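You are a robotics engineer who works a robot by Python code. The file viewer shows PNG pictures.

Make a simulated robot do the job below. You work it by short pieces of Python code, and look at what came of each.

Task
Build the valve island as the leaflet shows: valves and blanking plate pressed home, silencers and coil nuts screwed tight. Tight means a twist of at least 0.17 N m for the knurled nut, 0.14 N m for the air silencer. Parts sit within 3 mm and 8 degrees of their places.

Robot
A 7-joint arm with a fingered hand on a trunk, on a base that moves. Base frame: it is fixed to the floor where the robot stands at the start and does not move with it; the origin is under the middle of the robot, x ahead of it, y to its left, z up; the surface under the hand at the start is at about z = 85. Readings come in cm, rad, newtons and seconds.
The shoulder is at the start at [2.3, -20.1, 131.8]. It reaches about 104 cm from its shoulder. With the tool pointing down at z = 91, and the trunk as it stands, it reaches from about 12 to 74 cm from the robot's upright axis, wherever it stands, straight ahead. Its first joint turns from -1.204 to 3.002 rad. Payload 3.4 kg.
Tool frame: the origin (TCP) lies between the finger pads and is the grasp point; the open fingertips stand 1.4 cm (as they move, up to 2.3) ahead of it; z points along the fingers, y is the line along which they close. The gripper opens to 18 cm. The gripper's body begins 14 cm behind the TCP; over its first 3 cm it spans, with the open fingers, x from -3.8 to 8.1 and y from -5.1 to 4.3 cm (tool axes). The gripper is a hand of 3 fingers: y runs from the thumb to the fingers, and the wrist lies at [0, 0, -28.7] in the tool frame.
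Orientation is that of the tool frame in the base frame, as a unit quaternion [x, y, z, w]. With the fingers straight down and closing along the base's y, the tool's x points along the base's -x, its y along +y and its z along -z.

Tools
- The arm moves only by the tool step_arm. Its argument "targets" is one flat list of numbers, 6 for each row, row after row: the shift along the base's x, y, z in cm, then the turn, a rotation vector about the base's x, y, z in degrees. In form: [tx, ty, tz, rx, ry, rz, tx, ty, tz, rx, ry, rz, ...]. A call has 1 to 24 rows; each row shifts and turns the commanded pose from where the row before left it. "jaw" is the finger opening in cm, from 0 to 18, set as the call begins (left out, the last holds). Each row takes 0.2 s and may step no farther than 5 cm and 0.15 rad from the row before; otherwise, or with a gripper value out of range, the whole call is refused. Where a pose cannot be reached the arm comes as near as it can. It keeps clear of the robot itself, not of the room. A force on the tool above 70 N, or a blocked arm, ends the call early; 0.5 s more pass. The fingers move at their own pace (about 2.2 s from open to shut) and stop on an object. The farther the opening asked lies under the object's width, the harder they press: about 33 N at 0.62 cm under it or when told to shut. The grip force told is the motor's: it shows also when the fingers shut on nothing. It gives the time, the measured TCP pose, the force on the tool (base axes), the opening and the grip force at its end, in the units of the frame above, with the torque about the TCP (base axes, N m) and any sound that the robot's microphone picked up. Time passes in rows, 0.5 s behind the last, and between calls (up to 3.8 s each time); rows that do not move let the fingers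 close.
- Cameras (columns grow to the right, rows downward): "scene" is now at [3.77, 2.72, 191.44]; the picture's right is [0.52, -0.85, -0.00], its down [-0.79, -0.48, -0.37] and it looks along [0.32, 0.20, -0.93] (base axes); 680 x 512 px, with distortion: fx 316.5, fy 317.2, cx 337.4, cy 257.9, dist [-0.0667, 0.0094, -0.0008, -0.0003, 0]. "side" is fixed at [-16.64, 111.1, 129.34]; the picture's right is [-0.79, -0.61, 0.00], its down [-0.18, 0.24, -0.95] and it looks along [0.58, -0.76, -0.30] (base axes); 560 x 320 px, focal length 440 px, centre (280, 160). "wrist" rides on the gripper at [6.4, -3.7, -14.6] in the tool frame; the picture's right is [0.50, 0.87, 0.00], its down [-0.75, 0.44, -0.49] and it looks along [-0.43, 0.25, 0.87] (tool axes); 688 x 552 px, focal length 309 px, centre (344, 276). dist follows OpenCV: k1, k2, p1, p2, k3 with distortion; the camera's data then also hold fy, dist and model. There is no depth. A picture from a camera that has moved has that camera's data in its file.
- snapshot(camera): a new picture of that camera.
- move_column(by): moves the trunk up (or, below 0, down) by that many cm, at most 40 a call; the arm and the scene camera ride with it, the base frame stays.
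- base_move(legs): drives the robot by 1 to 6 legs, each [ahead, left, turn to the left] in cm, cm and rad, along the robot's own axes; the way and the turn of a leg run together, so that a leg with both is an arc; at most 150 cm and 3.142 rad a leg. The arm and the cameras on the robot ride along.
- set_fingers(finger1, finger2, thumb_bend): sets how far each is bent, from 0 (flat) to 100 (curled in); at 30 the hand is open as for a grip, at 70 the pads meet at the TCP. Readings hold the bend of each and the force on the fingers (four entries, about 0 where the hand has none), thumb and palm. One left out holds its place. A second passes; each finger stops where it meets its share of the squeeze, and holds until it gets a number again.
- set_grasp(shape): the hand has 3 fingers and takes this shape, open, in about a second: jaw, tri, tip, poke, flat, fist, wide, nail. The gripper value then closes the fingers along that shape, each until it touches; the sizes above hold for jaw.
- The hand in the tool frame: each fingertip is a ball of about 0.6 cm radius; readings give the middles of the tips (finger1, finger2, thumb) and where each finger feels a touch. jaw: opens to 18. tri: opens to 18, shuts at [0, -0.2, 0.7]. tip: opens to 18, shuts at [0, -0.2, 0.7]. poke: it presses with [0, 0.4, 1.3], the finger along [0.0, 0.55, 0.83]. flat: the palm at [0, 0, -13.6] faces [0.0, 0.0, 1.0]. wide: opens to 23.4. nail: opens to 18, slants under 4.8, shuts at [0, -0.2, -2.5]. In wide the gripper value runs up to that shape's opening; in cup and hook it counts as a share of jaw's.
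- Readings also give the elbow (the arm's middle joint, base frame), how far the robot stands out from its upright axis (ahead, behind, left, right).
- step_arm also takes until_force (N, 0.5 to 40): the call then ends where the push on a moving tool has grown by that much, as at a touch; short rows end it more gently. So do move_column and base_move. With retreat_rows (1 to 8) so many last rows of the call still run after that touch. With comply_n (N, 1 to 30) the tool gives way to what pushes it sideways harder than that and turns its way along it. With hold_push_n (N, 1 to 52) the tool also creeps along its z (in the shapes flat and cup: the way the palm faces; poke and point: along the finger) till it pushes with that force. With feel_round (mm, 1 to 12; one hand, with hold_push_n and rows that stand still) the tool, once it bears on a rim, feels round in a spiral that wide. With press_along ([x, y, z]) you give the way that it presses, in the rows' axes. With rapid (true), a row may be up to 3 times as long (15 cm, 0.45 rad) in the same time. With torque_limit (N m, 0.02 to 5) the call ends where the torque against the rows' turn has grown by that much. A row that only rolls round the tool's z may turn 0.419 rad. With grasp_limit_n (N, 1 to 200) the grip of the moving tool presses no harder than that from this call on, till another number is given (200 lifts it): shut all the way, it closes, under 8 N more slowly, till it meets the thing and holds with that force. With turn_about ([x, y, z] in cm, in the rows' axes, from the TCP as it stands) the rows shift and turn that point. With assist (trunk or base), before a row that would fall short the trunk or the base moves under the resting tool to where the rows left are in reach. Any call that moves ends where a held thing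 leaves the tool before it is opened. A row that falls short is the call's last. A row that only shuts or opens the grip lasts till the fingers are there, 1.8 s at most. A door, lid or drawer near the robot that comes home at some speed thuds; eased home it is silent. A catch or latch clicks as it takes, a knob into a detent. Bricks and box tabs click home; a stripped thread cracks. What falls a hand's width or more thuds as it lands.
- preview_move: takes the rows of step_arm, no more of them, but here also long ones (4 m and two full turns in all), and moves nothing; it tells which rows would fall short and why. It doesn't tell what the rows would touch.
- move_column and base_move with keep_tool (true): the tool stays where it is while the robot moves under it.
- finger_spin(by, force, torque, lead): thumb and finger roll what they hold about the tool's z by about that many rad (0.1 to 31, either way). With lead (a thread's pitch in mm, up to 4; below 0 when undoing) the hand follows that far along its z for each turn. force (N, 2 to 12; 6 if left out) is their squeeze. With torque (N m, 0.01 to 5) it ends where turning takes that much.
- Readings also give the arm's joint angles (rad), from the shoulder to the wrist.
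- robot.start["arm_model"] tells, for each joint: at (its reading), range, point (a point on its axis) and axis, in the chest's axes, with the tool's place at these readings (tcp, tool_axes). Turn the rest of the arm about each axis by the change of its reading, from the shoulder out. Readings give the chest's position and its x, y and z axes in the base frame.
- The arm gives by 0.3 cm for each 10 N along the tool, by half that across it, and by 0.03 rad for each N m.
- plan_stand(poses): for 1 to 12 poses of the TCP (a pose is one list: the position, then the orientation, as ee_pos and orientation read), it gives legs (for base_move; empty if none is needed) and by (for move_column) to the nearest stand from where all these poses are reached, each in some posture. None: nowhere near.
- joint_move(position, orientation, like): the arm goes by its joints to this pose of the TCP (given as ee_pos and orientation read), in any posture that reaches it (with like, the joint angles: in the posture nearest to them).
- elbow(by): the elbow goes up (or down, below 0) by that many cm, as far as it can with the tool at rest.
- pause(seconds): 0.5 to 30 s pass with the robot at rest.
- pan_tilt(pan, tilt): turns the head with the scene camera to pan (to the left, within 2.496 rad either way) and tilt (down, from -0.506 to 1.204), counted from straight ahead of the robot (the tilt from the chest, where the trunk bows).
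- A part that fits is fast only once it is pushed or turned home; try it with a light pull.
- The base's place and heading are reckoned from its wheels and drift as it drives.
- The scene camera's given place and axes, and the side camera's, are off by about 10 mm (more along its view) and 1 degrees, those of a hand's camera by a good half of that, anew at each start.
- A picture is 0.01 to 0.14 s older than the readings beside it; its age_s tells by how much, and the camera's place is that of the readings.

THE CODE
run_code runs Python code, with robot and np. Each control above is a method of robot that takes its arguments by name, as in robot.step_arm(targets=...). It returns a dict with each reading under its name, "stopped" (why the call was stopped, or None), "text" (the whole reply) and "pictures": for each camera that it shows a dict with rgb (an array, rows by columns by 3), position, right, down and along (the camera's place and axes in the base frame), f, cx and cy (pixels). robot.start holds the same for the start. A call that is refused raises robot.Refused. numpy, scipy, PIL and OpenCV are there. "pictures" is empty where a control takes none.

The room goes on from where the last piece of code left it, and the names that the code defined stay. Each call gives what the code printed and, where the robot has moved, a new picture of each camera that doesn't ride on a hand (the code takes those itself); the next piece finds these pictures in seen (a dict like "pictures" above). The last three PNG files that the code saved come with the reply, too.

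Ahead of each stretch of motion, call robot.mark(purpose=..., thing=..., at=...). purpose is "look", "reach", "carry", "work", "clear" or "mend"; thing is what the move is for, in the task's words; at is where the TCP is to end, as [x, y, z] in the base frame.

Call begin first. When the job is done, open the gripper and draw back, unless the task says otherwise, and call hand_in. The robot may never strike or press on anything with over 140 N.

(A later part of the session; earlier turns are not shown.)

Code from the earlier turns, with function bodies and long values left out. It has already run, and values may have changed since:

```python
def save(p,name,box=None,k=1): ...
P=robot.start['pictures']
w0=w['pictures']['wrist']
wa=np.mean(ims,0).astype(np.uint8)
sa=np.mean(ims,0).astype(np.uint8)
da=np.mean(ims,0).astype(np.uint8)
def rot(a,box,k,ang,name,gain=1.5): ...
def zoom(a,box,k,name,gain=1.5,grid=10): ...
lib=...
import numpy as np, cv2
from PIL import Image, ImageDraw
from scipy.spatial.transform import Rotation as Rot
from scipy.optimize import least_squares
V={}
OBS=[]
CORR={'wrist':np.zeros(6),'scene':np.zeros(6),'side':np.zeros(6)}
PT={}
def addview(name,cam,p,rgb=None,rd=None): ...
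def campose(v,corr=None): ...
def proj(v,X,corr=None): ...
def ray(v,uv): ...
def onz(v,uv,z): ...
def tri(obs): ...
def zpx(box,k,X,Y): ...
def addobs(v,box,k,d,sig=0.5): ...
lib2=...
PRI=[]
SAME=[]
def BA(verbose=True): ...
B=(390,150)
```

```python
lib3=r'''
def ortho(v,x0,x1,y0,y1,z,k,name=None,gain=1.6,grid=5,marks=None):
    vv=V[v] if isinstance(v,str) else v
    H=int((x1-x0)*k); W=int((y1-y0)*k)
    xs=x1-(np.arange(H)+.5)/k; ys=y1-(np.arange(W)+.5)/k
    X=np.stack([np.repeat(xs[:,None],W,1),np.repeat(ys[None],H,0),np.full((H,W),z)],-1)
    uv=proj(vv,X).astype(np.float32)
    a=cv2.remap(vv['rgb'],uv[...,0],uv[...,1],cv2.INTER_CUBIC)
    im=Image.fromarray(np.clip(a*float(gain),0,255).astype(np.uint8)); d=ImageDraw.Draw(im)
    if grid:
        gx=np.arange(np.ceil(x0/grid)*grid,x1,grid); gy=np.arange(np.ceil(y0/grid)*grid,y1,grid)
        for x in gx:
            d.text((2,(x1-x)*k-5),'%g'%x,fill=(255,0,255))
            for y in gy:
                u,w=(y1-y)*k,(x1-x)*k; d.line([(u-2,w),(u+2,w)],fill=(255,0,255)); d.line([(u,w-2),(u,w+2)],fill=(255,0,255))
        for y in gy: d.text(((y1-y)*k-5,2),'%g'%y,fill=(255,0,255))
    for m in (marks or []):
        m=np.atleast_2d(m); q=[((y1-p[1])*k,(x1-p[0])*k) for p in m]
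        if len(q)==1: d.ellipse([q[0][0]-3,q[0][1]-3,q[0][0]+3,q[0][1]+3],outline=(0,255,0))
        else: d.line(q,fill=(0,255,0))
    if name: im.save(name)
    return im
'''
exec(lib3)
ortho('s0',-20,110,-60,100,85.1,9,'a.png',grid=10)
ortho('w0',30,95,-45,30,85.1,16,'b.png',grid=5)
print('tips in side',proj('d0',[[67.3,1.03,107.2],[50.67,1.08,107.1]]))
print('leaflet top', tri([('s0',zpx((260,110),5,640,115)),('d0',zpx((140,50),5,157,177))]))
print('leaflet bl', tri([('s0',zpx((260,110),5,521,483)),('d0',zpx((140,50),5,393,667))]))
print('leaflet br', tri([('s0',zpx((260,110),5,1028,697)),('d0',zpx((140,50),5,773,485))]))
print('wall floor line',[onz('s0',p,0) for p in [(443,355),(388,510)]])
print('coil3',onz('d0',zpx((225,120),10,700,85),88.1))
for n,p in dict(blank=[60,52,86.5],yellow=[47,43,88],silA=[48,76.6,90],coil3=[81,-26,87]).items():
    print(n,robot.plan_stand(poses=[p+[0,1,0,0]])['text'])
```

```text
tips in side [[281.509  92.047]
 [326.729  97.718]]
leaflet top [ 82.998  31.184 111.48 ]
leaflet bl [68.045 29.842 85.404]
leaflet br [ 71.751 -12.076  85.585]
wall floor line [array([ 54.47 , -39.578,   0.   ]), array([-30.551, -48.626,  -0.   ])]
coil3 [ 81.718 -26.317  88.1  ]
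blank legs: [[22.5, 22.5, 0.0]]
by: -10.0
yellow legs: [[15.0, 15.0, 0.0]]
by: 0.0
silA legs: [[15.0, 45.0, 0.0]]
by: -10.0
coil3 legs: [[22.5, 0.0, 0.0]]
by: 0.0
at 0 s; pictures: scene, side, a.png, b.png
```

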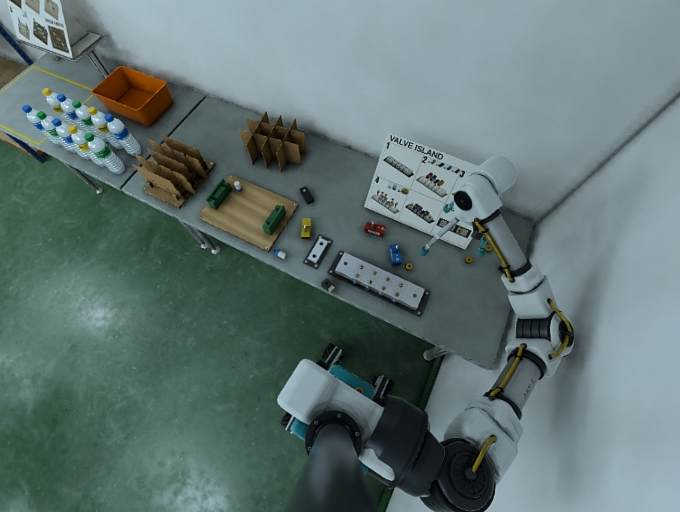

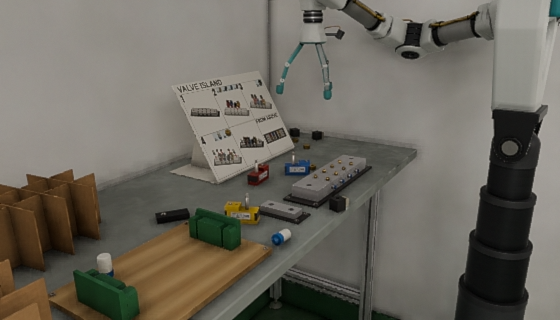

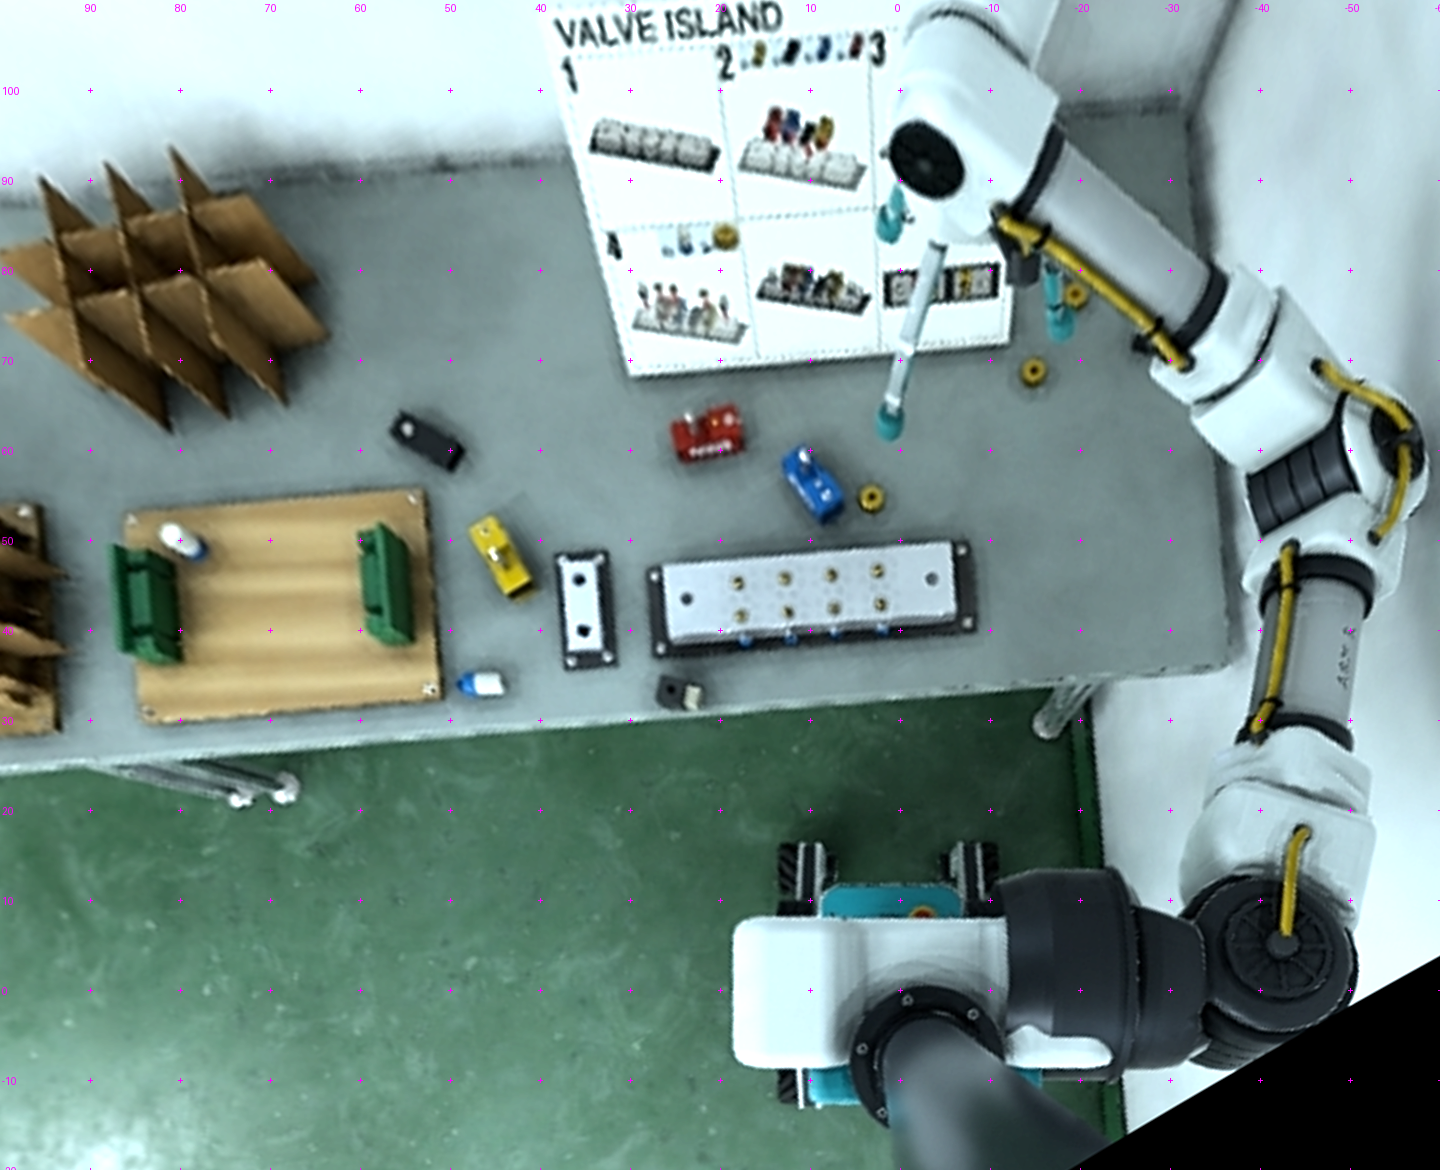

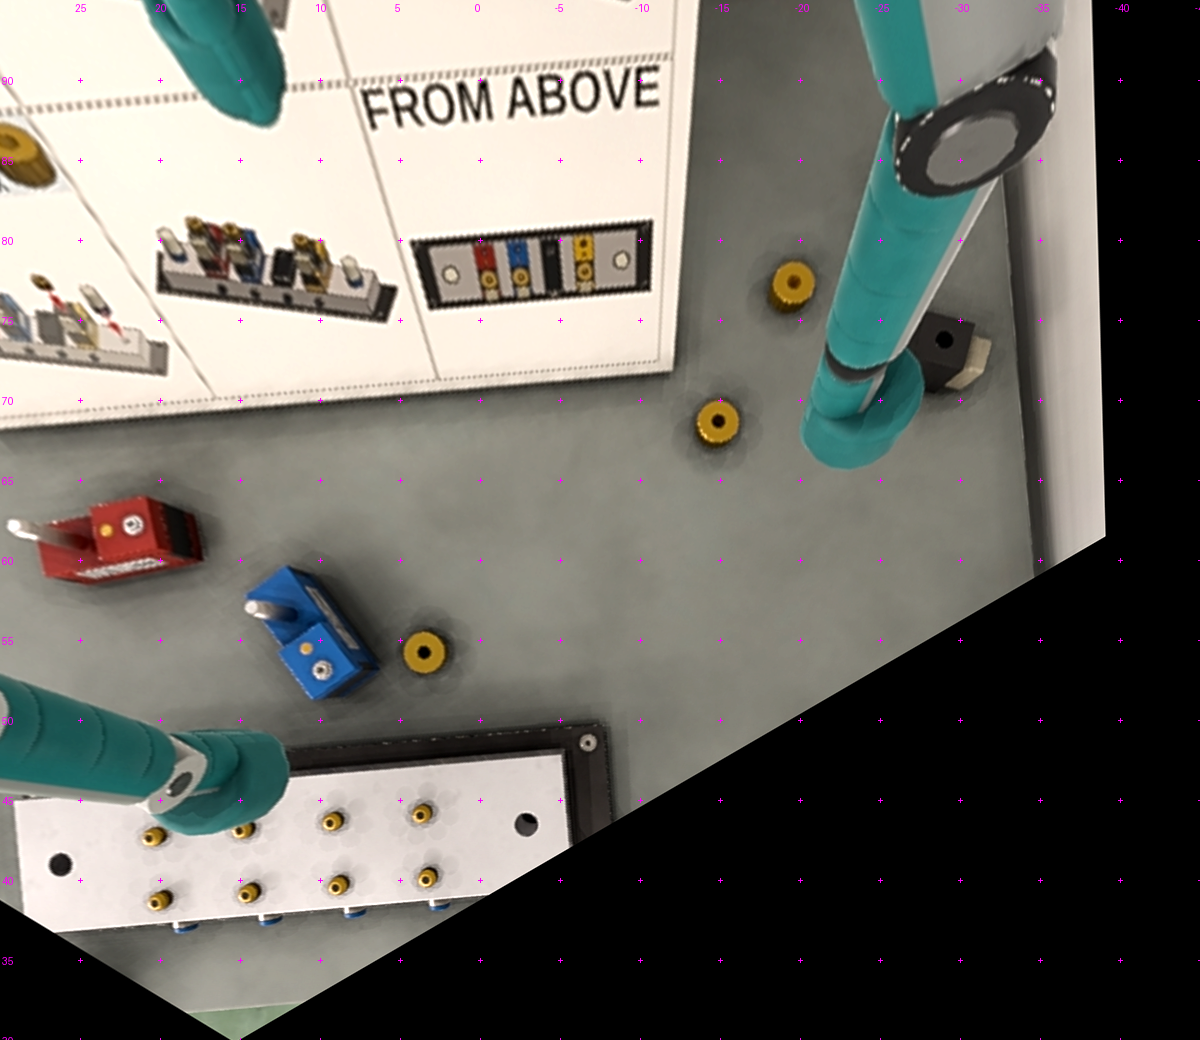

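```python
lib4=r'''
AM=robot.start['arm_model']; AP=np.array(AM['point']); AX=np.array(AM['axis']); AX/=np.linalg.norm(AX,axis=1)[:,None]; AQ=np.array(AM['at']); ARG=np.array(AM['range'])
R0=np.diag([-1.,1,-1])
def Rz(d): return Rot.from_euler('z',d,degrees=True).as_matrix()
def Rdown(psi): return Rz(psi)@R0
def fk(q):
    R=np.eye(3); t=np.zeros(3); pts=[]
    for i in range(7):
        pts.append(R@AP[i]+t)
        Ri=Rot.from_rotvec(AX[i]*(q[i]-AQ[i])).as_matrix()
        t=R@(AP[i]-Ri@AP[i])+t; R=R@Ri
    return R@np.array(AM['tcp'])+t, R@np.array(AM['tool_axes']).T, np.array(pts)
def ik(p,Rt,base,q0,col=0,w=0.3):
    Rb=Rz(np.degrees(base[2])); c=Rb@np.array([0.8,-0.33,131.73+col])+[base[0],base[1],0]
    def f(q):
        a,R,_=fk(q); return np.r_[Rb@a+c-p, 30*Rot.from_matrix(Rb@R@Rt.T).as_rotvec(), w*0.1*(q-q0)[:6]]
    s=least_squares(f,np.clip(q0,ARG[:,0]+.01,ARG[:,1]-.01),bounds=(ARG[:,0],ARG[:,1]))
    return s.x,np.linalg.norm(s.fun[:6]),Rb@fk(s.x)[2][3]+c
'''
exec(lib4)
T=dict(blank=([60.2,52,86.5],[-55,125]),yellow=([47,43.2,88],[31,-149]),blue=([55.2,9.5,88],[35,-145]),red=([60.6,21,88],[101,-79]),s1=([41.9,17.3,92],[5,185]),s4=([43.2,2.3,92],[5,185]),hR=([44.3,-3.3,93],[5]),coil1=([32.5,24.8,87],[5]),coil2=([72,-27.3,87],[-30]),coil3=([81.7,-26.3,87],[-30]),nut3=([76.5,-19.3,86],[-30]),silA=([48,76.6,90],[30]),silB=([34,46,86],[0]))
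for base in [(5,30,0),(8,25,0),(13,22,0)]:
    print(base)
    for n,(p,ps) in T.items():
        for psi in ps:
            q,e,el=ik(np.array(p),Rdown(psi),base,AQ.copy()); print('  ',n,psi,q.round(2),round(e,2),el.round(0))
```

```text
(5, 30, 0)
   blank -55 [ 1.11 -0.2  -1.39  1.12  1.05 -1.6   0.66] 0.0 [ 41.  21. 116.]
   blank 125 [ 1.11 -0.2  -1.39  1.12  1.05 -1.6  -2.48] 0.0 [ 41.  21. 116.]
   yellow 31 [ 0.98  0.14 -1.42  1.88  1.03 -1.78 -0.48] 0.0 [ 40.   8. 111.]
   yellow -149 [ 0.98  0.14 -1.42  1.88  1.03 -1.78  2.66] 0.0 [ 40.   8. 111.]
   blue 35 [ 0.84  0.83 -1.1   2.02  1.11 -1.68 -1.13] 0.0 [ 29. -17. 114.]
   blue -145 [ 0.84  0.83 -1.1   2.02  1.11 -1.68  2.01] 0.0 [ 29. -17. 114.]
   red 101 [ 0.96  0.52 -1.18  1.78  1.07 -1.72 -2.22] 0.0 [ 37.  -7. 113.]
   red -79 [ 0.96  0.52 -1.18  1.78  1.07 -1.72  0.93] 0.0 [ 37.  -7. 113.]
   s1 5 [ 0.84  0.83 -1.19  2.45  1.12 -1.8  -0.18] 0.0 [ 29. -17. 114.]
   s1 185 [ 0.84  0.83 -1.19  2.45  1.12 -1.8   2.96] 0.0 [ 29. -17. 114.]
   s4 5 [ 0.83  1.25 -1.16  2.42  1.21 -1.54 -0.53] 0.0 [ 19. -26. 123.]
   s4 185 [ 0.83  1.25 -1.16  2.42  1.21 -1.54  2.61] 0.0 [ 19. -26. 123.]
   hR 5 [ 0.9   1.36 -1.18  2.36  1.29 -1.47 -0.68] 0.0 [ 17. -27. 126.]
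   coil1 5 [ 0.51  0.57 -1.25  2.51  0.75 -2.01 -0.06] 0.43 [ 25.  -8. 103.]
   coil2 -30 [ 1.31  0.59 -1.51  0.35  1.57 -1.33 -1.29] 0.63 [ 40.  -9. 124.]
   coil3 -30 [ 1.34  0.53 -1.57  0.35  1.57 -1.21 -1.21] 6.47 [ 41.  -7. 124.]
   nut3 -30 [ 1.32  0.47 -1.54  0.35  1.57 -1.31 -1.17] 1.13 [ 42.  -5. 123.]
   silA 30 [ 1.25 -0.4  -1.65  1.25  1.22 -1.32 -0.42] 9.19 [ 40.  28. 121.]
   silB 0 [ 0.92  0.08 -1.61  2.08  0.96 -1.8   0.37] 0.0 [ 38.  10. 108.]
(8, 25, 0)
   blank -55 [ 1.11 -0.31 -1.43  1.05  1.05 -1.58  0.72] 0.0 [ 42.  20. 116.]
   blank 125 [ 1.11 -0.31 -1.43  1.05  1.05 -1.58 -2.43] 0.0 [ 42.  20. 116.]
   yellow 31 [ 0.99  0.03 -1.47  1.83  1.02 -1.78 -0.39] 0.0 [ 43.   7. 111.]
   yellow -149 [ 0.99  0.03 -1.47  1.83  1.02 -1.78  2.75] 0.0 [ 43.   7. 111.]
   blue 35 [ 0.84  0.77 -1.15  2.11  1.08 -1.71 -0.99] 0.0 [ 33. -20. 113.]
   blue -145 [ 0.84  0.77 -1.15  2.11  1.08 -1.71  2.15] 0.0 [ 33. -20. 113.]
   red 101 [ 0.96  0.46 -1.23  1.84  1.05 -1.74 -2.09] 0.0 [ 40.  -9. 112.]
   red -79 [ 0.96  0.46 -1.23  1.84  1.05 -1.74  1.05] 0.0 [ 40.  -9. 112.]
   s1 5 [ 0.86  0.71 -1.28  2.49  1.08 -1.85 -0.02] 0.0 [ 35. -18. 112.]
   s1 185 [ 0.64  0.63 -1.07  2.48  1.   -2.01  3.  ] 0.55 [ 31. -16. 107.]
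   s4 5 [ 0.28  0.86 -0.55  2.51  1.01 -2.01 -0.54] 0.01 [ 20. -23. 107.]
   s4 185 [ 0.28  0.86 -0.55  2.51  1.01 -2.01  2.6 ] 0.01 [ 20. -23. 107.]
   hR 5 [ 0.86  1.31 -1.18  2.48  1.23 -1.52 -0.52] 0.0 [ 21. -32. 125.]
   coil1 5 [ 0.61  0.46 -1.44  2.51  0.75 -2.01  0.14] 0.06 [ 31.  -9. 103.]
   coil2 -30 [ 1.04  0.81 -1.    0.99  1.18 -1.51 -0.95] 0.0 [ 36. -21. 119.]
   coil3 -30 [ 1.34  0.49 -1.55  0.35  1.57 -1.28 -1.18] 2.98 [ 45. -10. 124.]
   nut3 -30 [ 1.1   0.64 -1.06  0.89  1.15 -1.5  -0.88] 0.0 [ 40. -16. 119.]
   silA 30 [ 1.21 -0.4  -1.65  1.31  1.17 -1.27 -0.35] 12.54 [ 42.  23. 120.]
   silB 0 [ 0.93 -0.06 -1.66  2.    0.97 -1.79  0.45] 0.0 [ 41.  10. 109.]
(13, 22, 0)
   blank -55 [ 1.08 -0.34 -1.47  1.14  1.04 -1.61  0.84] 0.0 [ 47.  18. 116.]
   blank 125 [ 1.08 -0.34 -1.47  1.14  1.04 -1.61 -2.3 ] 0.0 [ 47.  18. 116.]
   yellow 31 [ 0.98 -0.05 -1.53  1.87  1.02 -1.78 -0.27] 0.0 [ 47.   7. 111.]
   yellow -149 [ 0.98 -0.05 -1.53  1.87  1.02 -1.78  2.87] 0.0 [ 47.   7. 111.]
   blue 35 [ 0.82  0.77 -1.21  2.25  1.05 -1.73 -0.84] 0.0 [ 38. -23. 113.]
   blue -145 [ 0.82  0.77 -1.21  2.25  1.05 -1.74  2.3 ] 0.0 [ 38. -23. 113.]
   red 101 [ 0.93  0.44 -1.28  1.97  1.04 -1.77 -1.94] 0.0 [ 45. -12. 111.]
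   red -79 [ 0.93  0.44 -1.28  1.97  1.04 -1.77  1.2 ] 0.0 [ 45. -12. 111.]
   s1 5 [ 0.74  0.55 -1.25  2.51  1.03 -2.01  0.07] 1.67 [ 39. -16. 107.]
   s1 185 [ 0.56  0.58 -1.1   2.51  0.92 -2.01  3.  ] 3.39 [ 35. -17. 104.]
   s4 5 [ 0.35  0.84 -0.69  2.51  1.05 -2.01 -0.43] 3.68 [ 27. -25. 107.]
   s4 185 [ 0.35  0.84 -0.69  2.51  1.05 -2.01  2.71] 3.68 [ 27. -25. 107.]
   hR 5 [ 0.18  0.91 -0.41  2.51  1.1  -2.01 -0.6 ] 2.91 [ 23. -28. 108.]
   coil1 5 [ 0.67  0.35 -1.61  2.51  0.75 -2.01  0.33] 0.86 [ 38.  -8. 103.]
   coil2 -30 [ 0.89  0.97 -0.96  1.37  1.21 -1.53 -0.76] 0.0 [ 35. -28. 118.]
   coil3 -30 [ 1.15  0.63 -1.08  0.74  1.18 -1.48 -1.  ] 0.0 [ 46. -18. 120.]
   nut3 -30 [ 0.96  0.79 -1.    1.29  1.15 -1.55 -0.67] 0.0 [ 40. -24. 117.]
   silA 30 [ 1.16 -0.4  -1.66  1.39  1.11 -1.26 -0.27] 14.53 [ 47.  20. 118.]
   silB 0 [ 0.92 -0.17 -1.73  1.99  0.97 -1.79  0.57] 0.0 [ 45.  11. 109.]
at 0 s; pictures: none, as the robot has not moved
```

```python
lib5=r'''
S={'r':robot.start}
def upd(r,show=True):
    S['r']=r
    if show:
        R=Rot.from_quat(r['orientation']).as_matrix(); psi=np.degrees(np.arctan2(-R[1,0],-R[0,0]))
        print('t',r['time'],'pos',r['ee_pos'],'psi %.2f'%psi,'z',R[:,2].round(3),'F',r['wrist_force'],'M',r['moment'],'gap',r['finger_gap'],'gf',r['grasp_force'],'stopped',r['stopped'])
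    return r
def cur():
    r=S['r']; return np.array(r['ee_pos'],float),Rot.from_quat(r['orientation']).as_matrix()
def info():
    r=S['r']; print('q',r['joint angles'],'elbow',r['elbow'],'base',r['robot x, y, heading'],'out',r['stands out'],'trunk',r['trunk travel left (down, up)']); print('tips',r['fingertips'],'ff',r['finger forces'],'bend',r['bend'])
def curpsi():
    R=cur()[1]; return np.degrees(np.arctan2(-R[1,0],-R[0,0]))
def plan(pts,Rt=None,dpsi=None,v=3.5,w=0.13,span=(0,1),blend=3.0,nmin=2,ease=True):
    p0,Rc=cur(); Pn=[p0]+[np.array(p,float) for p in pts]
    Q=[Pn[0]]
    for i in range(1,len(Pn)-1):
        a,b,c=Pn[i-1],Pn[i],Pn[i+1]; la,lc=np.linalg.norm(b-a),np.linalg.norm(c-b)
        d1=min(blend,la/2); d2=min(blend,lc/2); s=b+(a-b)/max(la,1e-9)*d1; e=b+(c-b)/max(lc,1e-9)*d2
        for t in np.linspace(0,1,9): Q.append((1-t)**2*s+2*t*(1-t)*b+t*t*e)
    Q.append(Pn[-1]); Q=np.array(Q); L=np.r_[0,np.cumsum(np.linalg.norm(np.diff(Q,axis=0),axis=1)+1e-9)]
    if Rt is None: Rt=Rc
    if dpsi is None: yaw=0.; rest=Rot.from_matrix(Rt@Rc.T).as_rotvec()
    else: yaw=dpsi; rest=Rot.from_matrix(Rz(-dpsi)@Rt@Rc.T).as_rotvec()
    for n in range(nmin,200):
        u=np.arange(n+1)/n
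        if ease:
            vel=np.minimum(1,np.minimum((np.arange(n)+.8)/2.2,(n-np.arange(n)-.3)/2.6)); u=np.r_[0,np.cumsum(vel)]/vel.sum()
        X=np.stack([np.interp(u*L[-1],L,Q[:,k]) for k in range(3)],1)
        a=np.clip((u-span[0])/(span[1]-span[0]),0,1)
        Rs=[Rz(yaw*t)@Rot.from_rotvec(rest*t).as_matrix() for t in a]
        rv=np.array([Rot.from_matrix(Rs[i+1]@Rs[i].T).as_rotvec() for i in range(n)]); dx=np.diff(X,axis=0)
        if np.linalg.norm(dx,axis=1).max()<=v and np.linalg.norm(rv,axis=1).max()<=w: break
    return np.c_[dx,np.degrees(rv)]
def run(rows,show=True,**kw):
    rows=np.atleast_2d(rows)
    k=int(np.ceil(len(rows)/24))
    for ch in np.array_split(rows,k):
        r=robot.step_arm(targets=[float(x) for x in np.round(ch,4).ravel()],**kw); upd(r,show)
        if r['stopped']: break
    return r
def go(pts,psi=None,Rt=None,dpsi=None,v=3.5,w=0.14,span=(0,1),blend=3.0,nmin=2,ease=True,**kw):
    pts=np.atleast_2d(np.array(pts,float))
    if psi is not None:
        Rt=Rdown(psi)
        if dpsi is None: dpsi=(psi-curpsi()+180)%360-180
    return run(plan(pts,Rt,dpsi,v,w,span,blend,nmin,ease),**kw)
def snap(name,cam='wrist',n=3):
    L=[robot.snapshot(camera=cam)['pictures'][cam] for i in range(n)]
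    rgb=np.mean([p['rgb'].astype(float) for p in L],0).round().astype(np.uint8)
    return addview(name,cam,L[-1],rgb,S['r'])
def mark(p,t,at): robot.mark(purpose=p,thing=t,at=[float(x) for x in at])
'''
exec(lib5)
mark('reach','blanking plate',[60.5,52,86.7])
r=upd(robot.base_move(legs=[[4,32,0]])); print(r['text'])
v=snap('w1'); snap('s1','scene'); save(v,'a.png',k=2)
print({a:b for a,b in v.items() if a not in('rgb','rd')})
```

```text
t 2.8 pos [62.76, 28.29, 107.85] psi 0.00 z [-0.002  0.002 -1.   ] F [-0.5, -0.5, 0.3] M [-0.02, 0.04, -0.02] gap 17.98 gf 0.0 stopped None
time: 2.8
ee_pos: [62.76, 28.29, 107.85]
orientation: [0.0, 1.0, 0.001, -0.001]
wrist_force: [-0.5, -0.5, 0.3]
moment: [-0.02, 0.04, -0.02]
finger_gap: 17.98
grasp_force: 0.0
shape: jaw
bend: [30.0, 30.0, 30.0]
finger forces: [0.0, 0.0, 0.0, 0.1, 0.1, 0.1]
fingertips: [[8.31, 4.85, 0.74], [-8.32, 4.8, 0.69], [0.03, -9.61, 0.66]]
joint angles: [1.279, 0.344, -1.04, 1.696, 1.316, -2.014, -0.353]
elbow: [41.97, 1.6, 122.28]
trunk travel left (down, up): [-42.4, 11.9]
robot x, y, heading: [4.16, 32.13, 0.002]
stands out: [68.2, 26.2, 24.7, 38.7]
chest position: [4.57, 31.84, 131.71]
chest axes: [[0.9999, -0.0006, -0.0123], [0.0007, 1.0, 0.0027], [0.0123, -0.0027, 0.9999]]
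head pan, tilt: [0.548, 1.187]
{'position': array([ 56.54,  24.71, 122.39]), 'right': array([-0.5  ,  0.866,  0.001]), 'down': array([0.754, 0.436, 0.491]), 'along': array([ 0.425,  0.246, -0.871]), 'f': 308.8, 'cx': 344.0, 'cy': 276.0, 'age_s': 0.031, 'cam': 'wrist', 'R': array([[-0.5  ,  0.754,  0.425],
       [ 0.866,  0.436,  0.246],
       [ 0.   ,  0.491, -0.871]]), 't': array([ 56.54,  24.71, 122.39])}
at 3 s; pictures: scene, side, a.png
```

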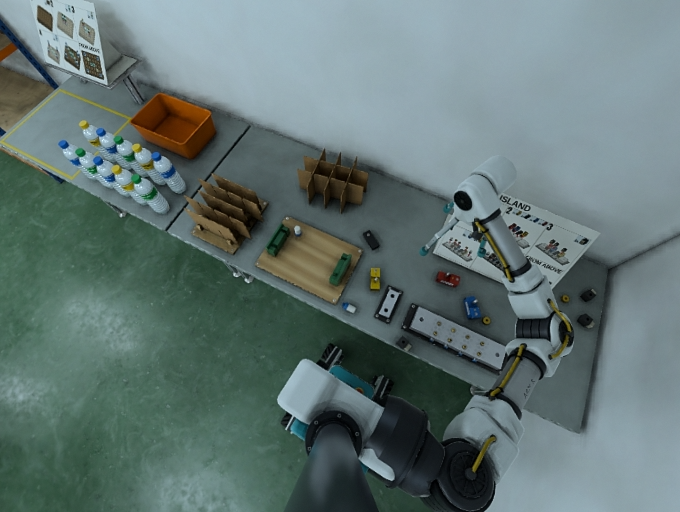

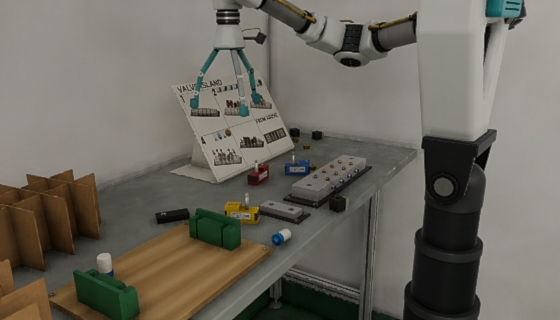

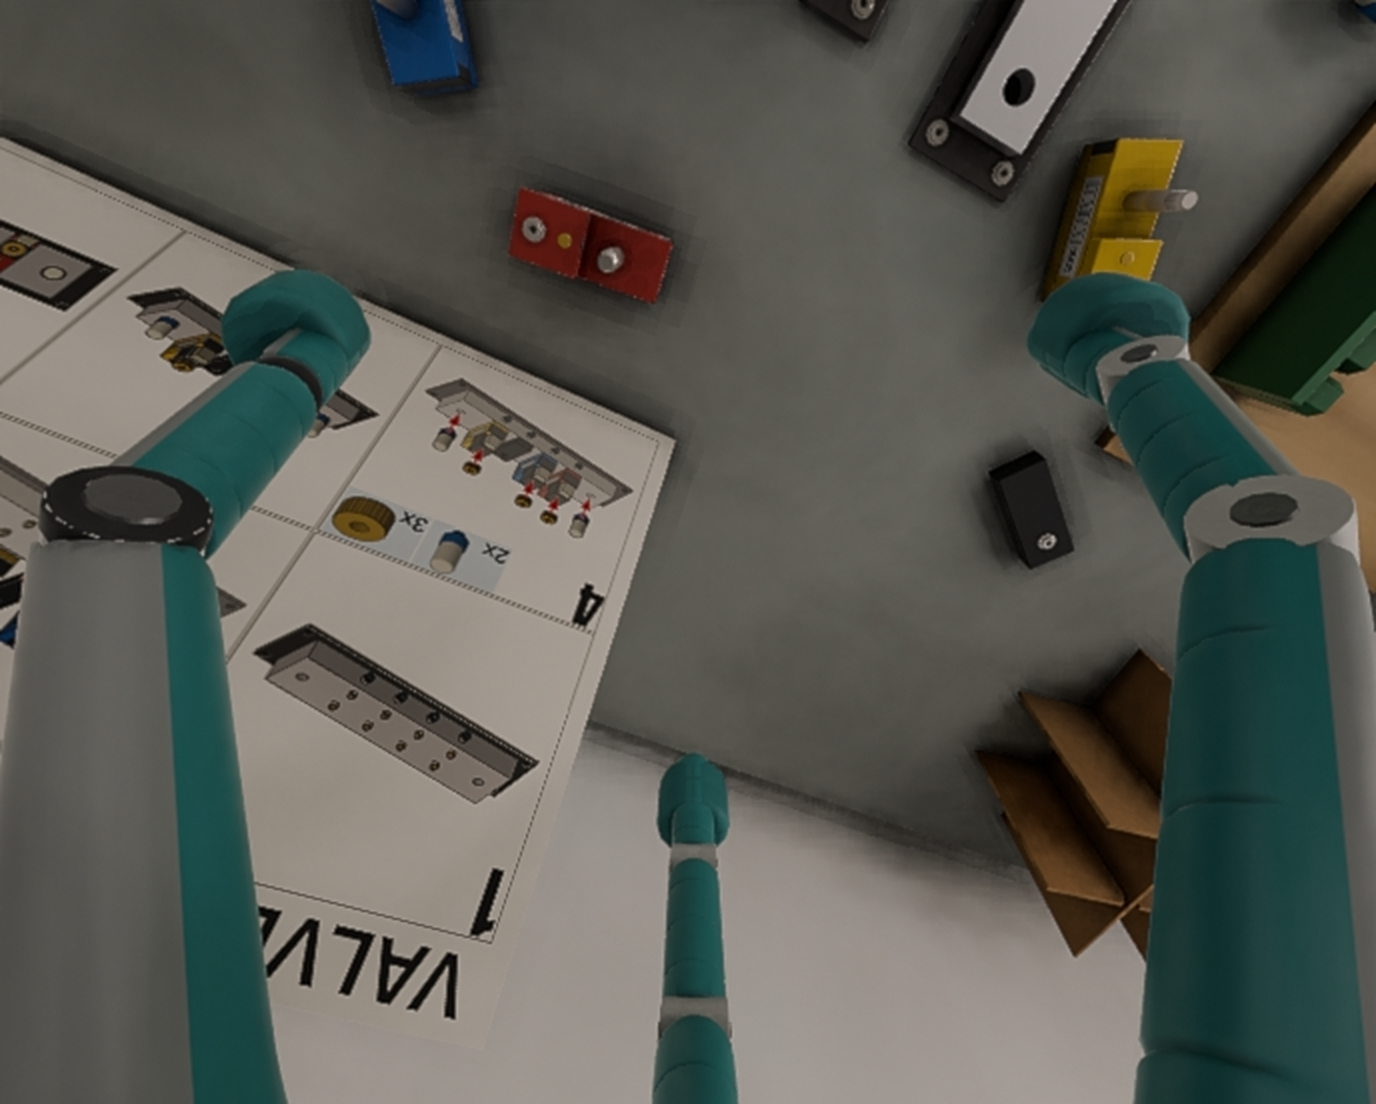

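```python
zoom(V['w1'],(470,205,570,300),12,'a.png',3)
zoom(V['w1'],(240,75,350,165),12,'b.png',2)
zoom(V['w1'],(395,0,620,160),6,'c.png',2)
```

```text
at 3 s; pictures: a.png, b.png, c.png
```

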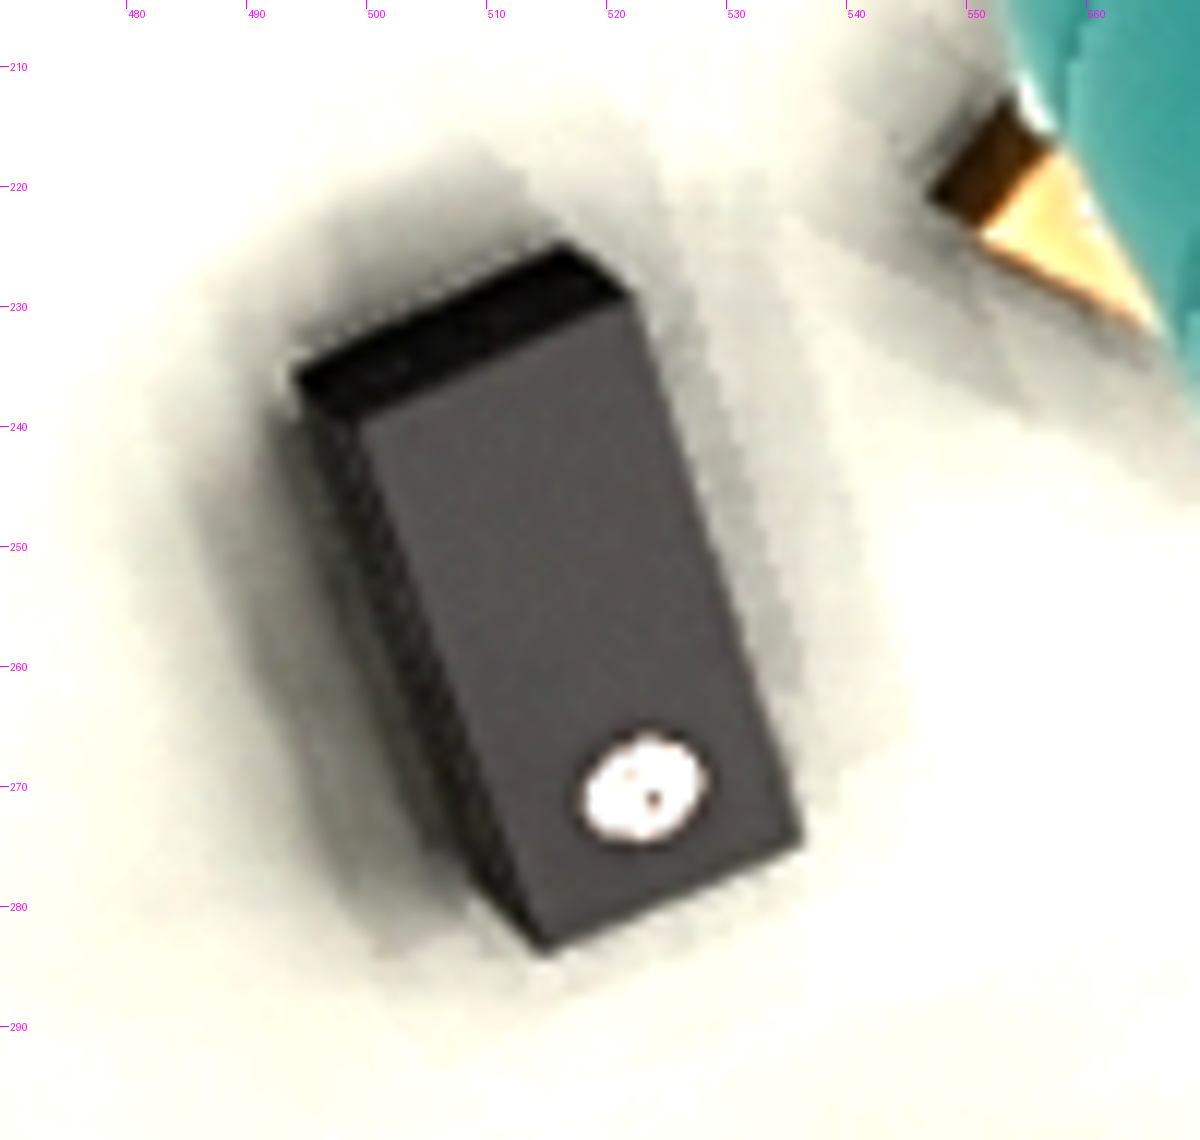

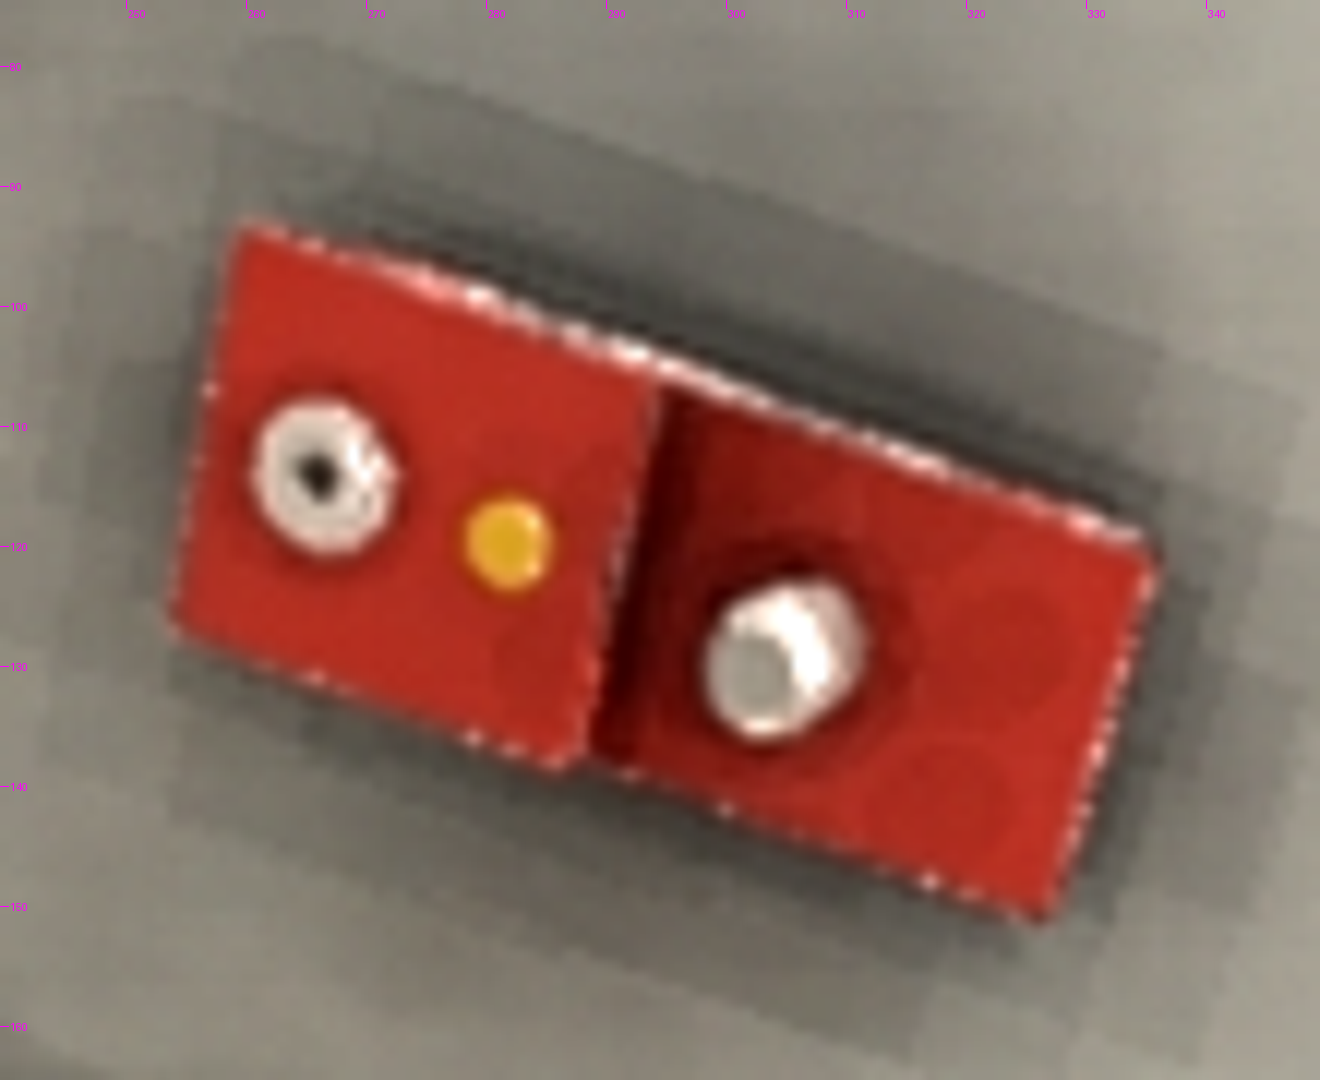

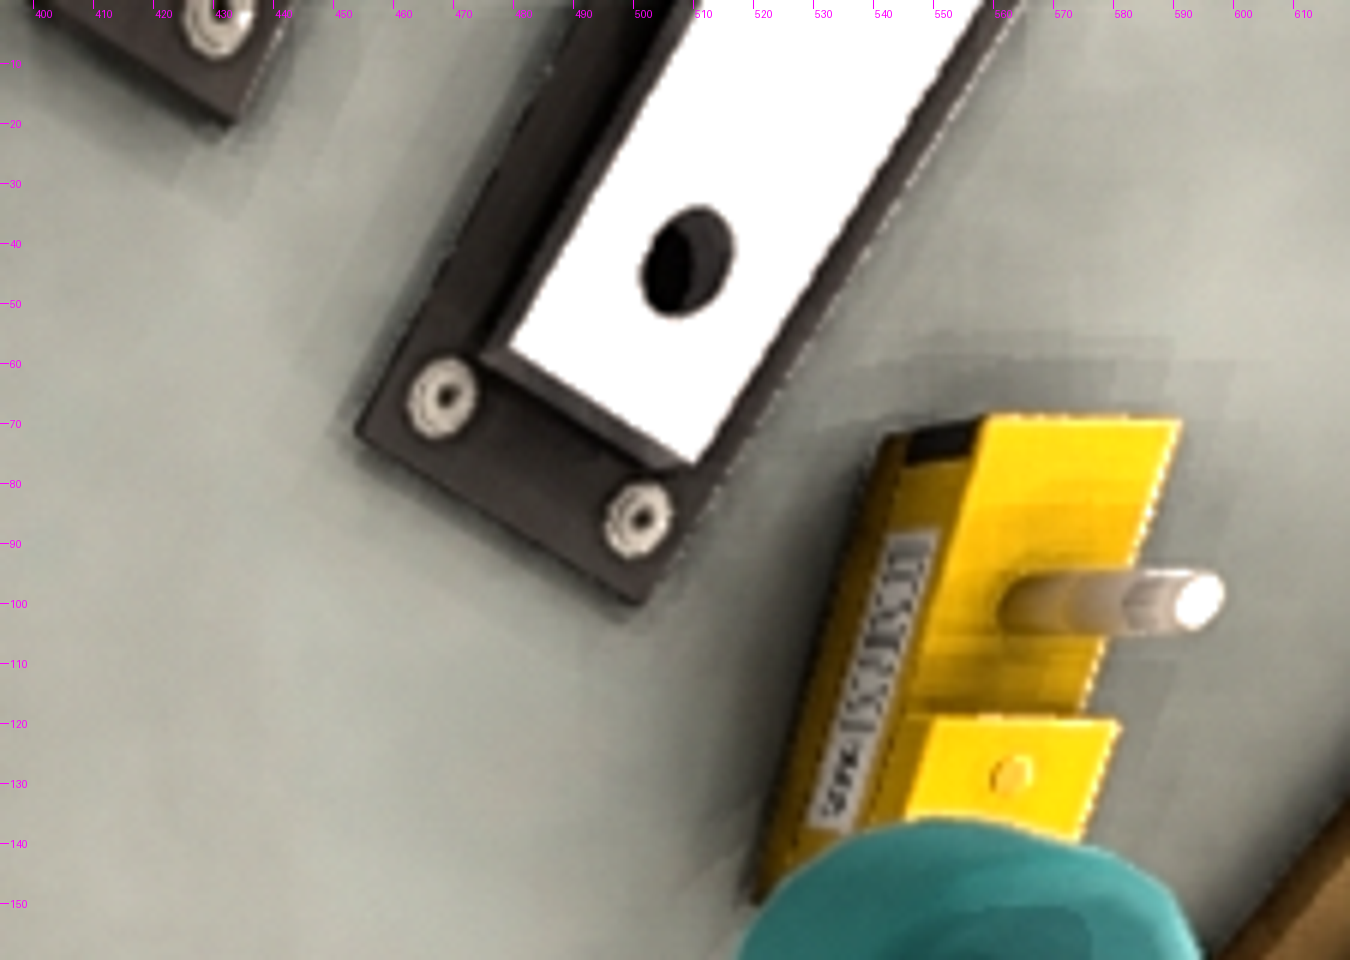

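```python
lib6=r'''
STAND={'cur':1}; SOFF={}; VOFF={}
def campose(v,corr=None,so=None,vo=None):
    v=V[v] if isinstance(v,str) else v
    c=(corr or CORR)[v['cam']]
    R=v['R']@Rot.from_rotvec(c[3:]).as_matrix(); t=v['t']+v['R']@c[:3]
    o=(VOFF if vo is None else vo).get(v.get('name'))
    if o is not None: R=Rot.from_rotvec(o[3:]).as_matrix()@R; t=t+o[:3]
    s=(SOFF if so is None else so).get(v.get('stand'))
    if s is not None:
        Q=Rot.from_rotvec([0,0,s[2]]).as_matrix(); c0=np.array([43,10,0.]); R=Q@R; t=Q@(t-c0)+c0+[s[0],s[1],0]
    return R,t
def projRt(v,X,R,t):
    q=(np.asarray(X,float)-t)@R
    x=q[...,0]/q[...,2]; y=q[...,1]/q[...,2]
    if 'dist' in v:
        k1,k2,p1,p2,k3=v['dist']; r2=x*x+y*y; s=1+k1*r2+k2*r2*r2+k3*r2**3
        x,y=x*s+2*p1*x*y+p2*(r2+2*x*x), y*s+p1*(r2+2*y*y)+2*p2*x*y
    return np.stack([v['f']*x+v['cx']-.5, v.get('fy',v['f'])*y+v['cy']-.5],-1)
def proj(v,X):
    v=V[v] if isinstance(v,str) else v
    return projRt(v,X,*campose(v))
def snap(name,cam='wrist',n=3):
    L=[robot.snapshot(camera=cam)['pictures'][cam] for i in range(n)]
    rgb=np.mean([p['rgb'].astype(float) for p in L],0).round().astype(np.uint8)
    d=addview(name,cam,L[-1],rgb,S['r']); d['name']=name; d['stand']=STAND['cur'] if cam!='side' else None
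    return d
DIST=[]
def BA(show=(),vs=(.04,.0015)):
    from collections import Counter
    from scipy.sparse import lil_matrix
    cnt=Counter(o[1] for o in OBS); names=sorted(n for n in cnt if cnt[n]>=2)
    X0=np.array([PT[n] if n in PT else tri([(o[0],o[2]) for o in OBS if o[1]==n]) for n in names])
    cams=['wrist','scene','side']; idx={n:i for i,n in enumerate(names)}; byv={}
    for v,n,uv,s in OBS:
        if n in idx: byv.setdefault(v,[]).append((idx[n],uv,s))
    byv={v:(np.array([a[0] for a in L]),np.array([a[1] for a in L]),np.array([a[2] for a in L])) for v,L in byv.items()}
    st=sorted({V[v]['stand'] for v in byv if V[v]['stand'] not in (None,STAND['cur'])}); vw=[v for v in byv if V[v]['cam']!='side']
    n1=18+3*len(st); n2=n1+6*len(vw)
    def un(x): return {k:x[6*i:6*i+6] for i,k in enumerate(cams)},{s:x[18+3*i:21+3*i] for i,s in enumerate(st)},{v:x[n1+6*i:n1+6*i+6] for i,v in enumerate(vw)},x[n2:].reshape(-1,3)
    def f(x):
        c,so,vo,X=un(x); r=[]
        for v,(ii,uv,s) in byv.items(): r.append(((projRt(V[v],X[ii],*campose(v,c,so,vo))-uv)/s[:,None]).ravel())
        r.append(c['wrist']/[.35,.35,.5,.006,.006,.006]); r.append(c['scene']/[.7,.7,1.2,.02,.02,.02]); r.append(c['side']/[.7,.7,1.2,.012,.012,.012])
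        for s in so.values(): r.append(s/[.8,.8,.015])
        for o in vo.values(): r.append(o/np.repeat(vs,3))
        r.append([(X[idx[n],a]-val)/s for n,a,val,s in PRI if n in idx])
        r.append([(np.linalg.norm(X[idx[a]]-X[idx[b]])-d)/s for a,b,d,s in DIST if a in idx and b in idx])
        for L in SAME:
            z=np.array([X[idx[n],2] for n in L if n in idx])
            if len(z)>1: r.append((z-z.mean())/.02)
        return np.concatenate(r)
    x0=np.concatenate([CORR[k] for k in cams]+[np.zeros(3*len(st))]+[VOFF.get(v,np.zeros(6)) for v in vw]+[X0.ravel()])
    s=least_squares(f,x0,loss='soft_l1',f_scale=2,x_scale='jac',max_nfev=25)
    c,so,vo,X=un(s.x); CORR.update(c); SOFF.clear(); SOFF.update(so); VOFF.update(vo)
    C=np.sqrt(np.diag(np.linalg.inv(s.jac.T@s.jac)))
    for n in names: PT[n]=X[idx[n]]
    print('wrist',CORR['wrist'].round(4),'sd',C[:6].round(4),'stands',SOFF,'cost',round(s.cost,1))
    for n in (names if show=='all' else show):
        if n in idx: print(n,PT[n],C[n2:].reshape(-1,3)[idx[n]].round(2),[(o[0],round(float(np.linalg.norm(proj(o[0],PT[n])-o[2])),1)) for o in OBS if o[1]==n])
'''
exec(lib6)
for n,s in dict(w0=0,s0=0,d0=None,w1=1,s1=1).items(): V[n]['name']=n; V[n]['stand']=s
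addobs('w1',(470,205),12,dict(kscrew=(654,798),kc1=(357,424),kc2=(632,295),kc3=(804,843),kc4=(545,958)),.3)
addobs('w1',(240,75),12,dict(rscrew=(317,476),rled=(508,544),rstem=(752,677)),.3)
addobs('w1',(395,0),6,dict(BL=(221,16),hofar=(688,262),ystem=(1198,601),yled=(1013,775),hs1=(447,397),hs2=(643,518)),.3)
BA('all')
K=np.array([onz('w1',zpx((470,205),12,*p),86.55) for p in [(357,424),(632,295),(804,843),(545,958)]]); print(K,np.linalg.norm(K-np.roll(K,1,0),axis=1),K.mean(0)); d=K[2]+K[3]-K[0]-K[1]; print(np.degrees(np.arctan2(d[1],d[0])))
```

```text
wrist [ 0.054 -0.157  0.074  0.001 -0.004 -0.005] sd [0.336 0.334 0.424 0.005 0.005 0.005] stands {0: array([-0.13 ,  0.233,  0.003])} cost 9.3
BL [45.774 27.443 85.919] [0.4  0.36 0.54] [('s0', 0.2), ('d0', 0.4), ('w1', 0.0)]
BR [48.616 -6.488 85.918] [0.46 0.5  0.54] [('w0', 0.0), ('s0', 0.0)]
FL [37.705 26.752 85.918] [0.42 0.39 0.54] [('s0', 0.1), ('d0', 0.1)]
bled [54.234  9.097 89.268] [0.42 0.44 0.6 ] [('w0', 0.0), ('s0', 0.0)]
bscrew [52.986  8.251 89.43 ] [0.42 0.42 0.54] [('w0', 0.0), ('s0', 0.1), ('d0', 0.0)]
bstem [56.174 10.529 92.054] [0.42 0.41 0.51] [('w0', 0.0), ('s0', 0.5), ('d0', 0.4)]
coil1 [32.535 25.059 88.209] [0.42 0.39 0.53] [('s0', 0.1), ('d0', 0.0)]
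coil2 [ 71.924 -26.861  88.337] [0.64 0.74 0.67] [('w0', 0.0), ('d0', 0.1)]
hL [42.009 23.192 88.771] [0.4  0.39 0.53] [('w0', 0.1), ('s0', 0.3), ('d0', 0.3)]
hR [44.315 -3.062 88.77 ] [0.44 0.47 0.53] [('w0', 0.0), ('s0', 0.2), ('d0', 0.3)]
hofar [44.804 35.336 87.003] [0.4  0.36 0.53] [('s0', 0.2), ('d0', 0.1), ('w1', 0.0)]
honear [39.203 34.924 87.057] [0.42 0.39 0.54] [('s0', 0.0), ('d0', 0.0)]
kscrew [61.262 54.302 87.036] [0.42 0.43 0.55] [('s0', 0.3), ('d0', 0.1), ('w1', 0.0)]
nut1 [54.121  3.399 86.407] [0.44 0.45 0.57] [('w0', 0.0), ('s0', 0.2), ('d0', 0.5)]
nut2 [ 68.126 -14.341  86.408] [0.54 0.58 0.57] [('w0', 0.1), ('s0', 0.1), ('d0', 0.3)]
nut3 [ 76.494 -18.918  86.408] [0.62 0.63 0.57] [('w0', 0.1), ('s0', 0.3)]
rled [60.76  20.215 89.274] [0.42 0.39 0.53] [('w0', 0.0), ('s0', 0.2), ('w1', 0.0)]
rscrew [61.063 18.739 89.421] [0.42 0.4  0.52] [('w0', 0.0), ('s0', 0.1), ('d0', 0.5), ('w1', 0.1)]
rstem [60.284 22.528 92.05 ] [0.41 0.38 0.51] [('w0', 0.0), ('s0', 0.7), ('d0', 0.6), ('w1', 0.1)]
s1b [43.628 17.726 89.354] [0.4  0.39 0.52] [('w0', 0.0), ('s0', 0.1), ('d0', 0.2)]
s1f [40.038 17.426 89.356] [0.41 0.39 0.52] [('w0', 0.0), ('s0', 0.3), ('d0', 0.1)]
s2b [44.089 12.732 89.357] [0.41 0.4  0.52] [('w0', 0.0), ('s0', 0.2), ('d0', 0.3)]
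s2f [40.498 12.413 89.355] [0.41 0.4  0.52] [('w0', 0.0), ('s0', 0.2), ('d0', 0.1)]
s3b [44.531  7.721 89.355] [0.42 0.42 0.52] [('w0', 0.0), ('s0', 0.1), ('d0', 0.2)]
s3f [40.927  7.419 89.355] [0.42 0.42 0.52] [('w0', 0.0), ('s0', 0.1), ('d0', 0.1)]
s4b [44.954  2.752 89.354] [0.43 0.44 0.52] [('w0', 0.0), ('s0', 0.0), ('d0', 0.1)]
s4f [41.395  2.415 89.353] [0.43 0.44 0.52] [('w0', 0.0), ('s0', 0.3), ('d0', 0.2)]
silA [47.917 76.887 91.389] [0.48 0.55 0.53] [('s0', 0.1), ('d0', 0.0)]
yscrew [49.188 44.765 89.434] [0.42 0.41 0.53] [('s0', 0.0), ('d0', 0.0)]
ystem [45.692 42.831 92.055] [0.39 0.36 0.51] [('s0', 0.2), ('d0', 0.2), ('w1', 0.0)]
[[59.7   48.77  86.55 ]
 [57.25  50.166 86.55 ]
 [60.901 56.552 86.55 ]
 [63.408 55.188 86.55 ]] [7.412 2.82  7.356 2.853] [60.315 52.669 86.55 ]
60.11572232636798
at 3 s; pictures: none, as the robot has not moved
```

```python
def uvec(a): return np.array([np.cos(np.radians(a)),np.sin(np.radians(a)),0])
kc=np.array([60.25,52.55,0]); tp=kc+0.7*uvec(150)
rows=plan([[60.5,46,104],[tp[0],tp[1],94]],Rdown(60),60,blend=8)
print(len(rows)); print(robot.preview_move(targets=[float(x) for x in rows.ravel()])['text'])
r=run(rows,jaw=7); info()
v=snap('w2'); save(v,'a.png',k=2)
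```

```text
11
every row is in reach
fingertips at the last pose, as now bent (base frame): [[51.3, 48.4, 93.4], [59.6, 62.7, 93.4], [67.9, 48.3, 93.4]]
t 6.2 pos [59.79, 53.07, 94.03] psi 60.00 z [ 0.006  0.001 -1.   ] F [-0.1, -0.1, -0.6] M [0.01, 0.0, 0.01] gap 6.95 gf 0.0 stopped None
q [1.358, -0.127, -1.52, 1.264, 1.33, -1.576, -1.232] elbow [43.07, 20.16, 123.32] base [4.16, 32.08, 0.002] out [63.4, 26.2, 29.1, 26.8] trunk [-42.4, 11.9]
tips [[3.61, 2.05, 0.72], [-3.51, 2.08, 0.68], [-0.01, -4.09, 0.7]] ff [0.1, 0.0, 0.1, 0.0, 0.0, 0.1] bend [55.0, 55.0, 55.0]
at 6 s; pictures: scene, side, a.png
```

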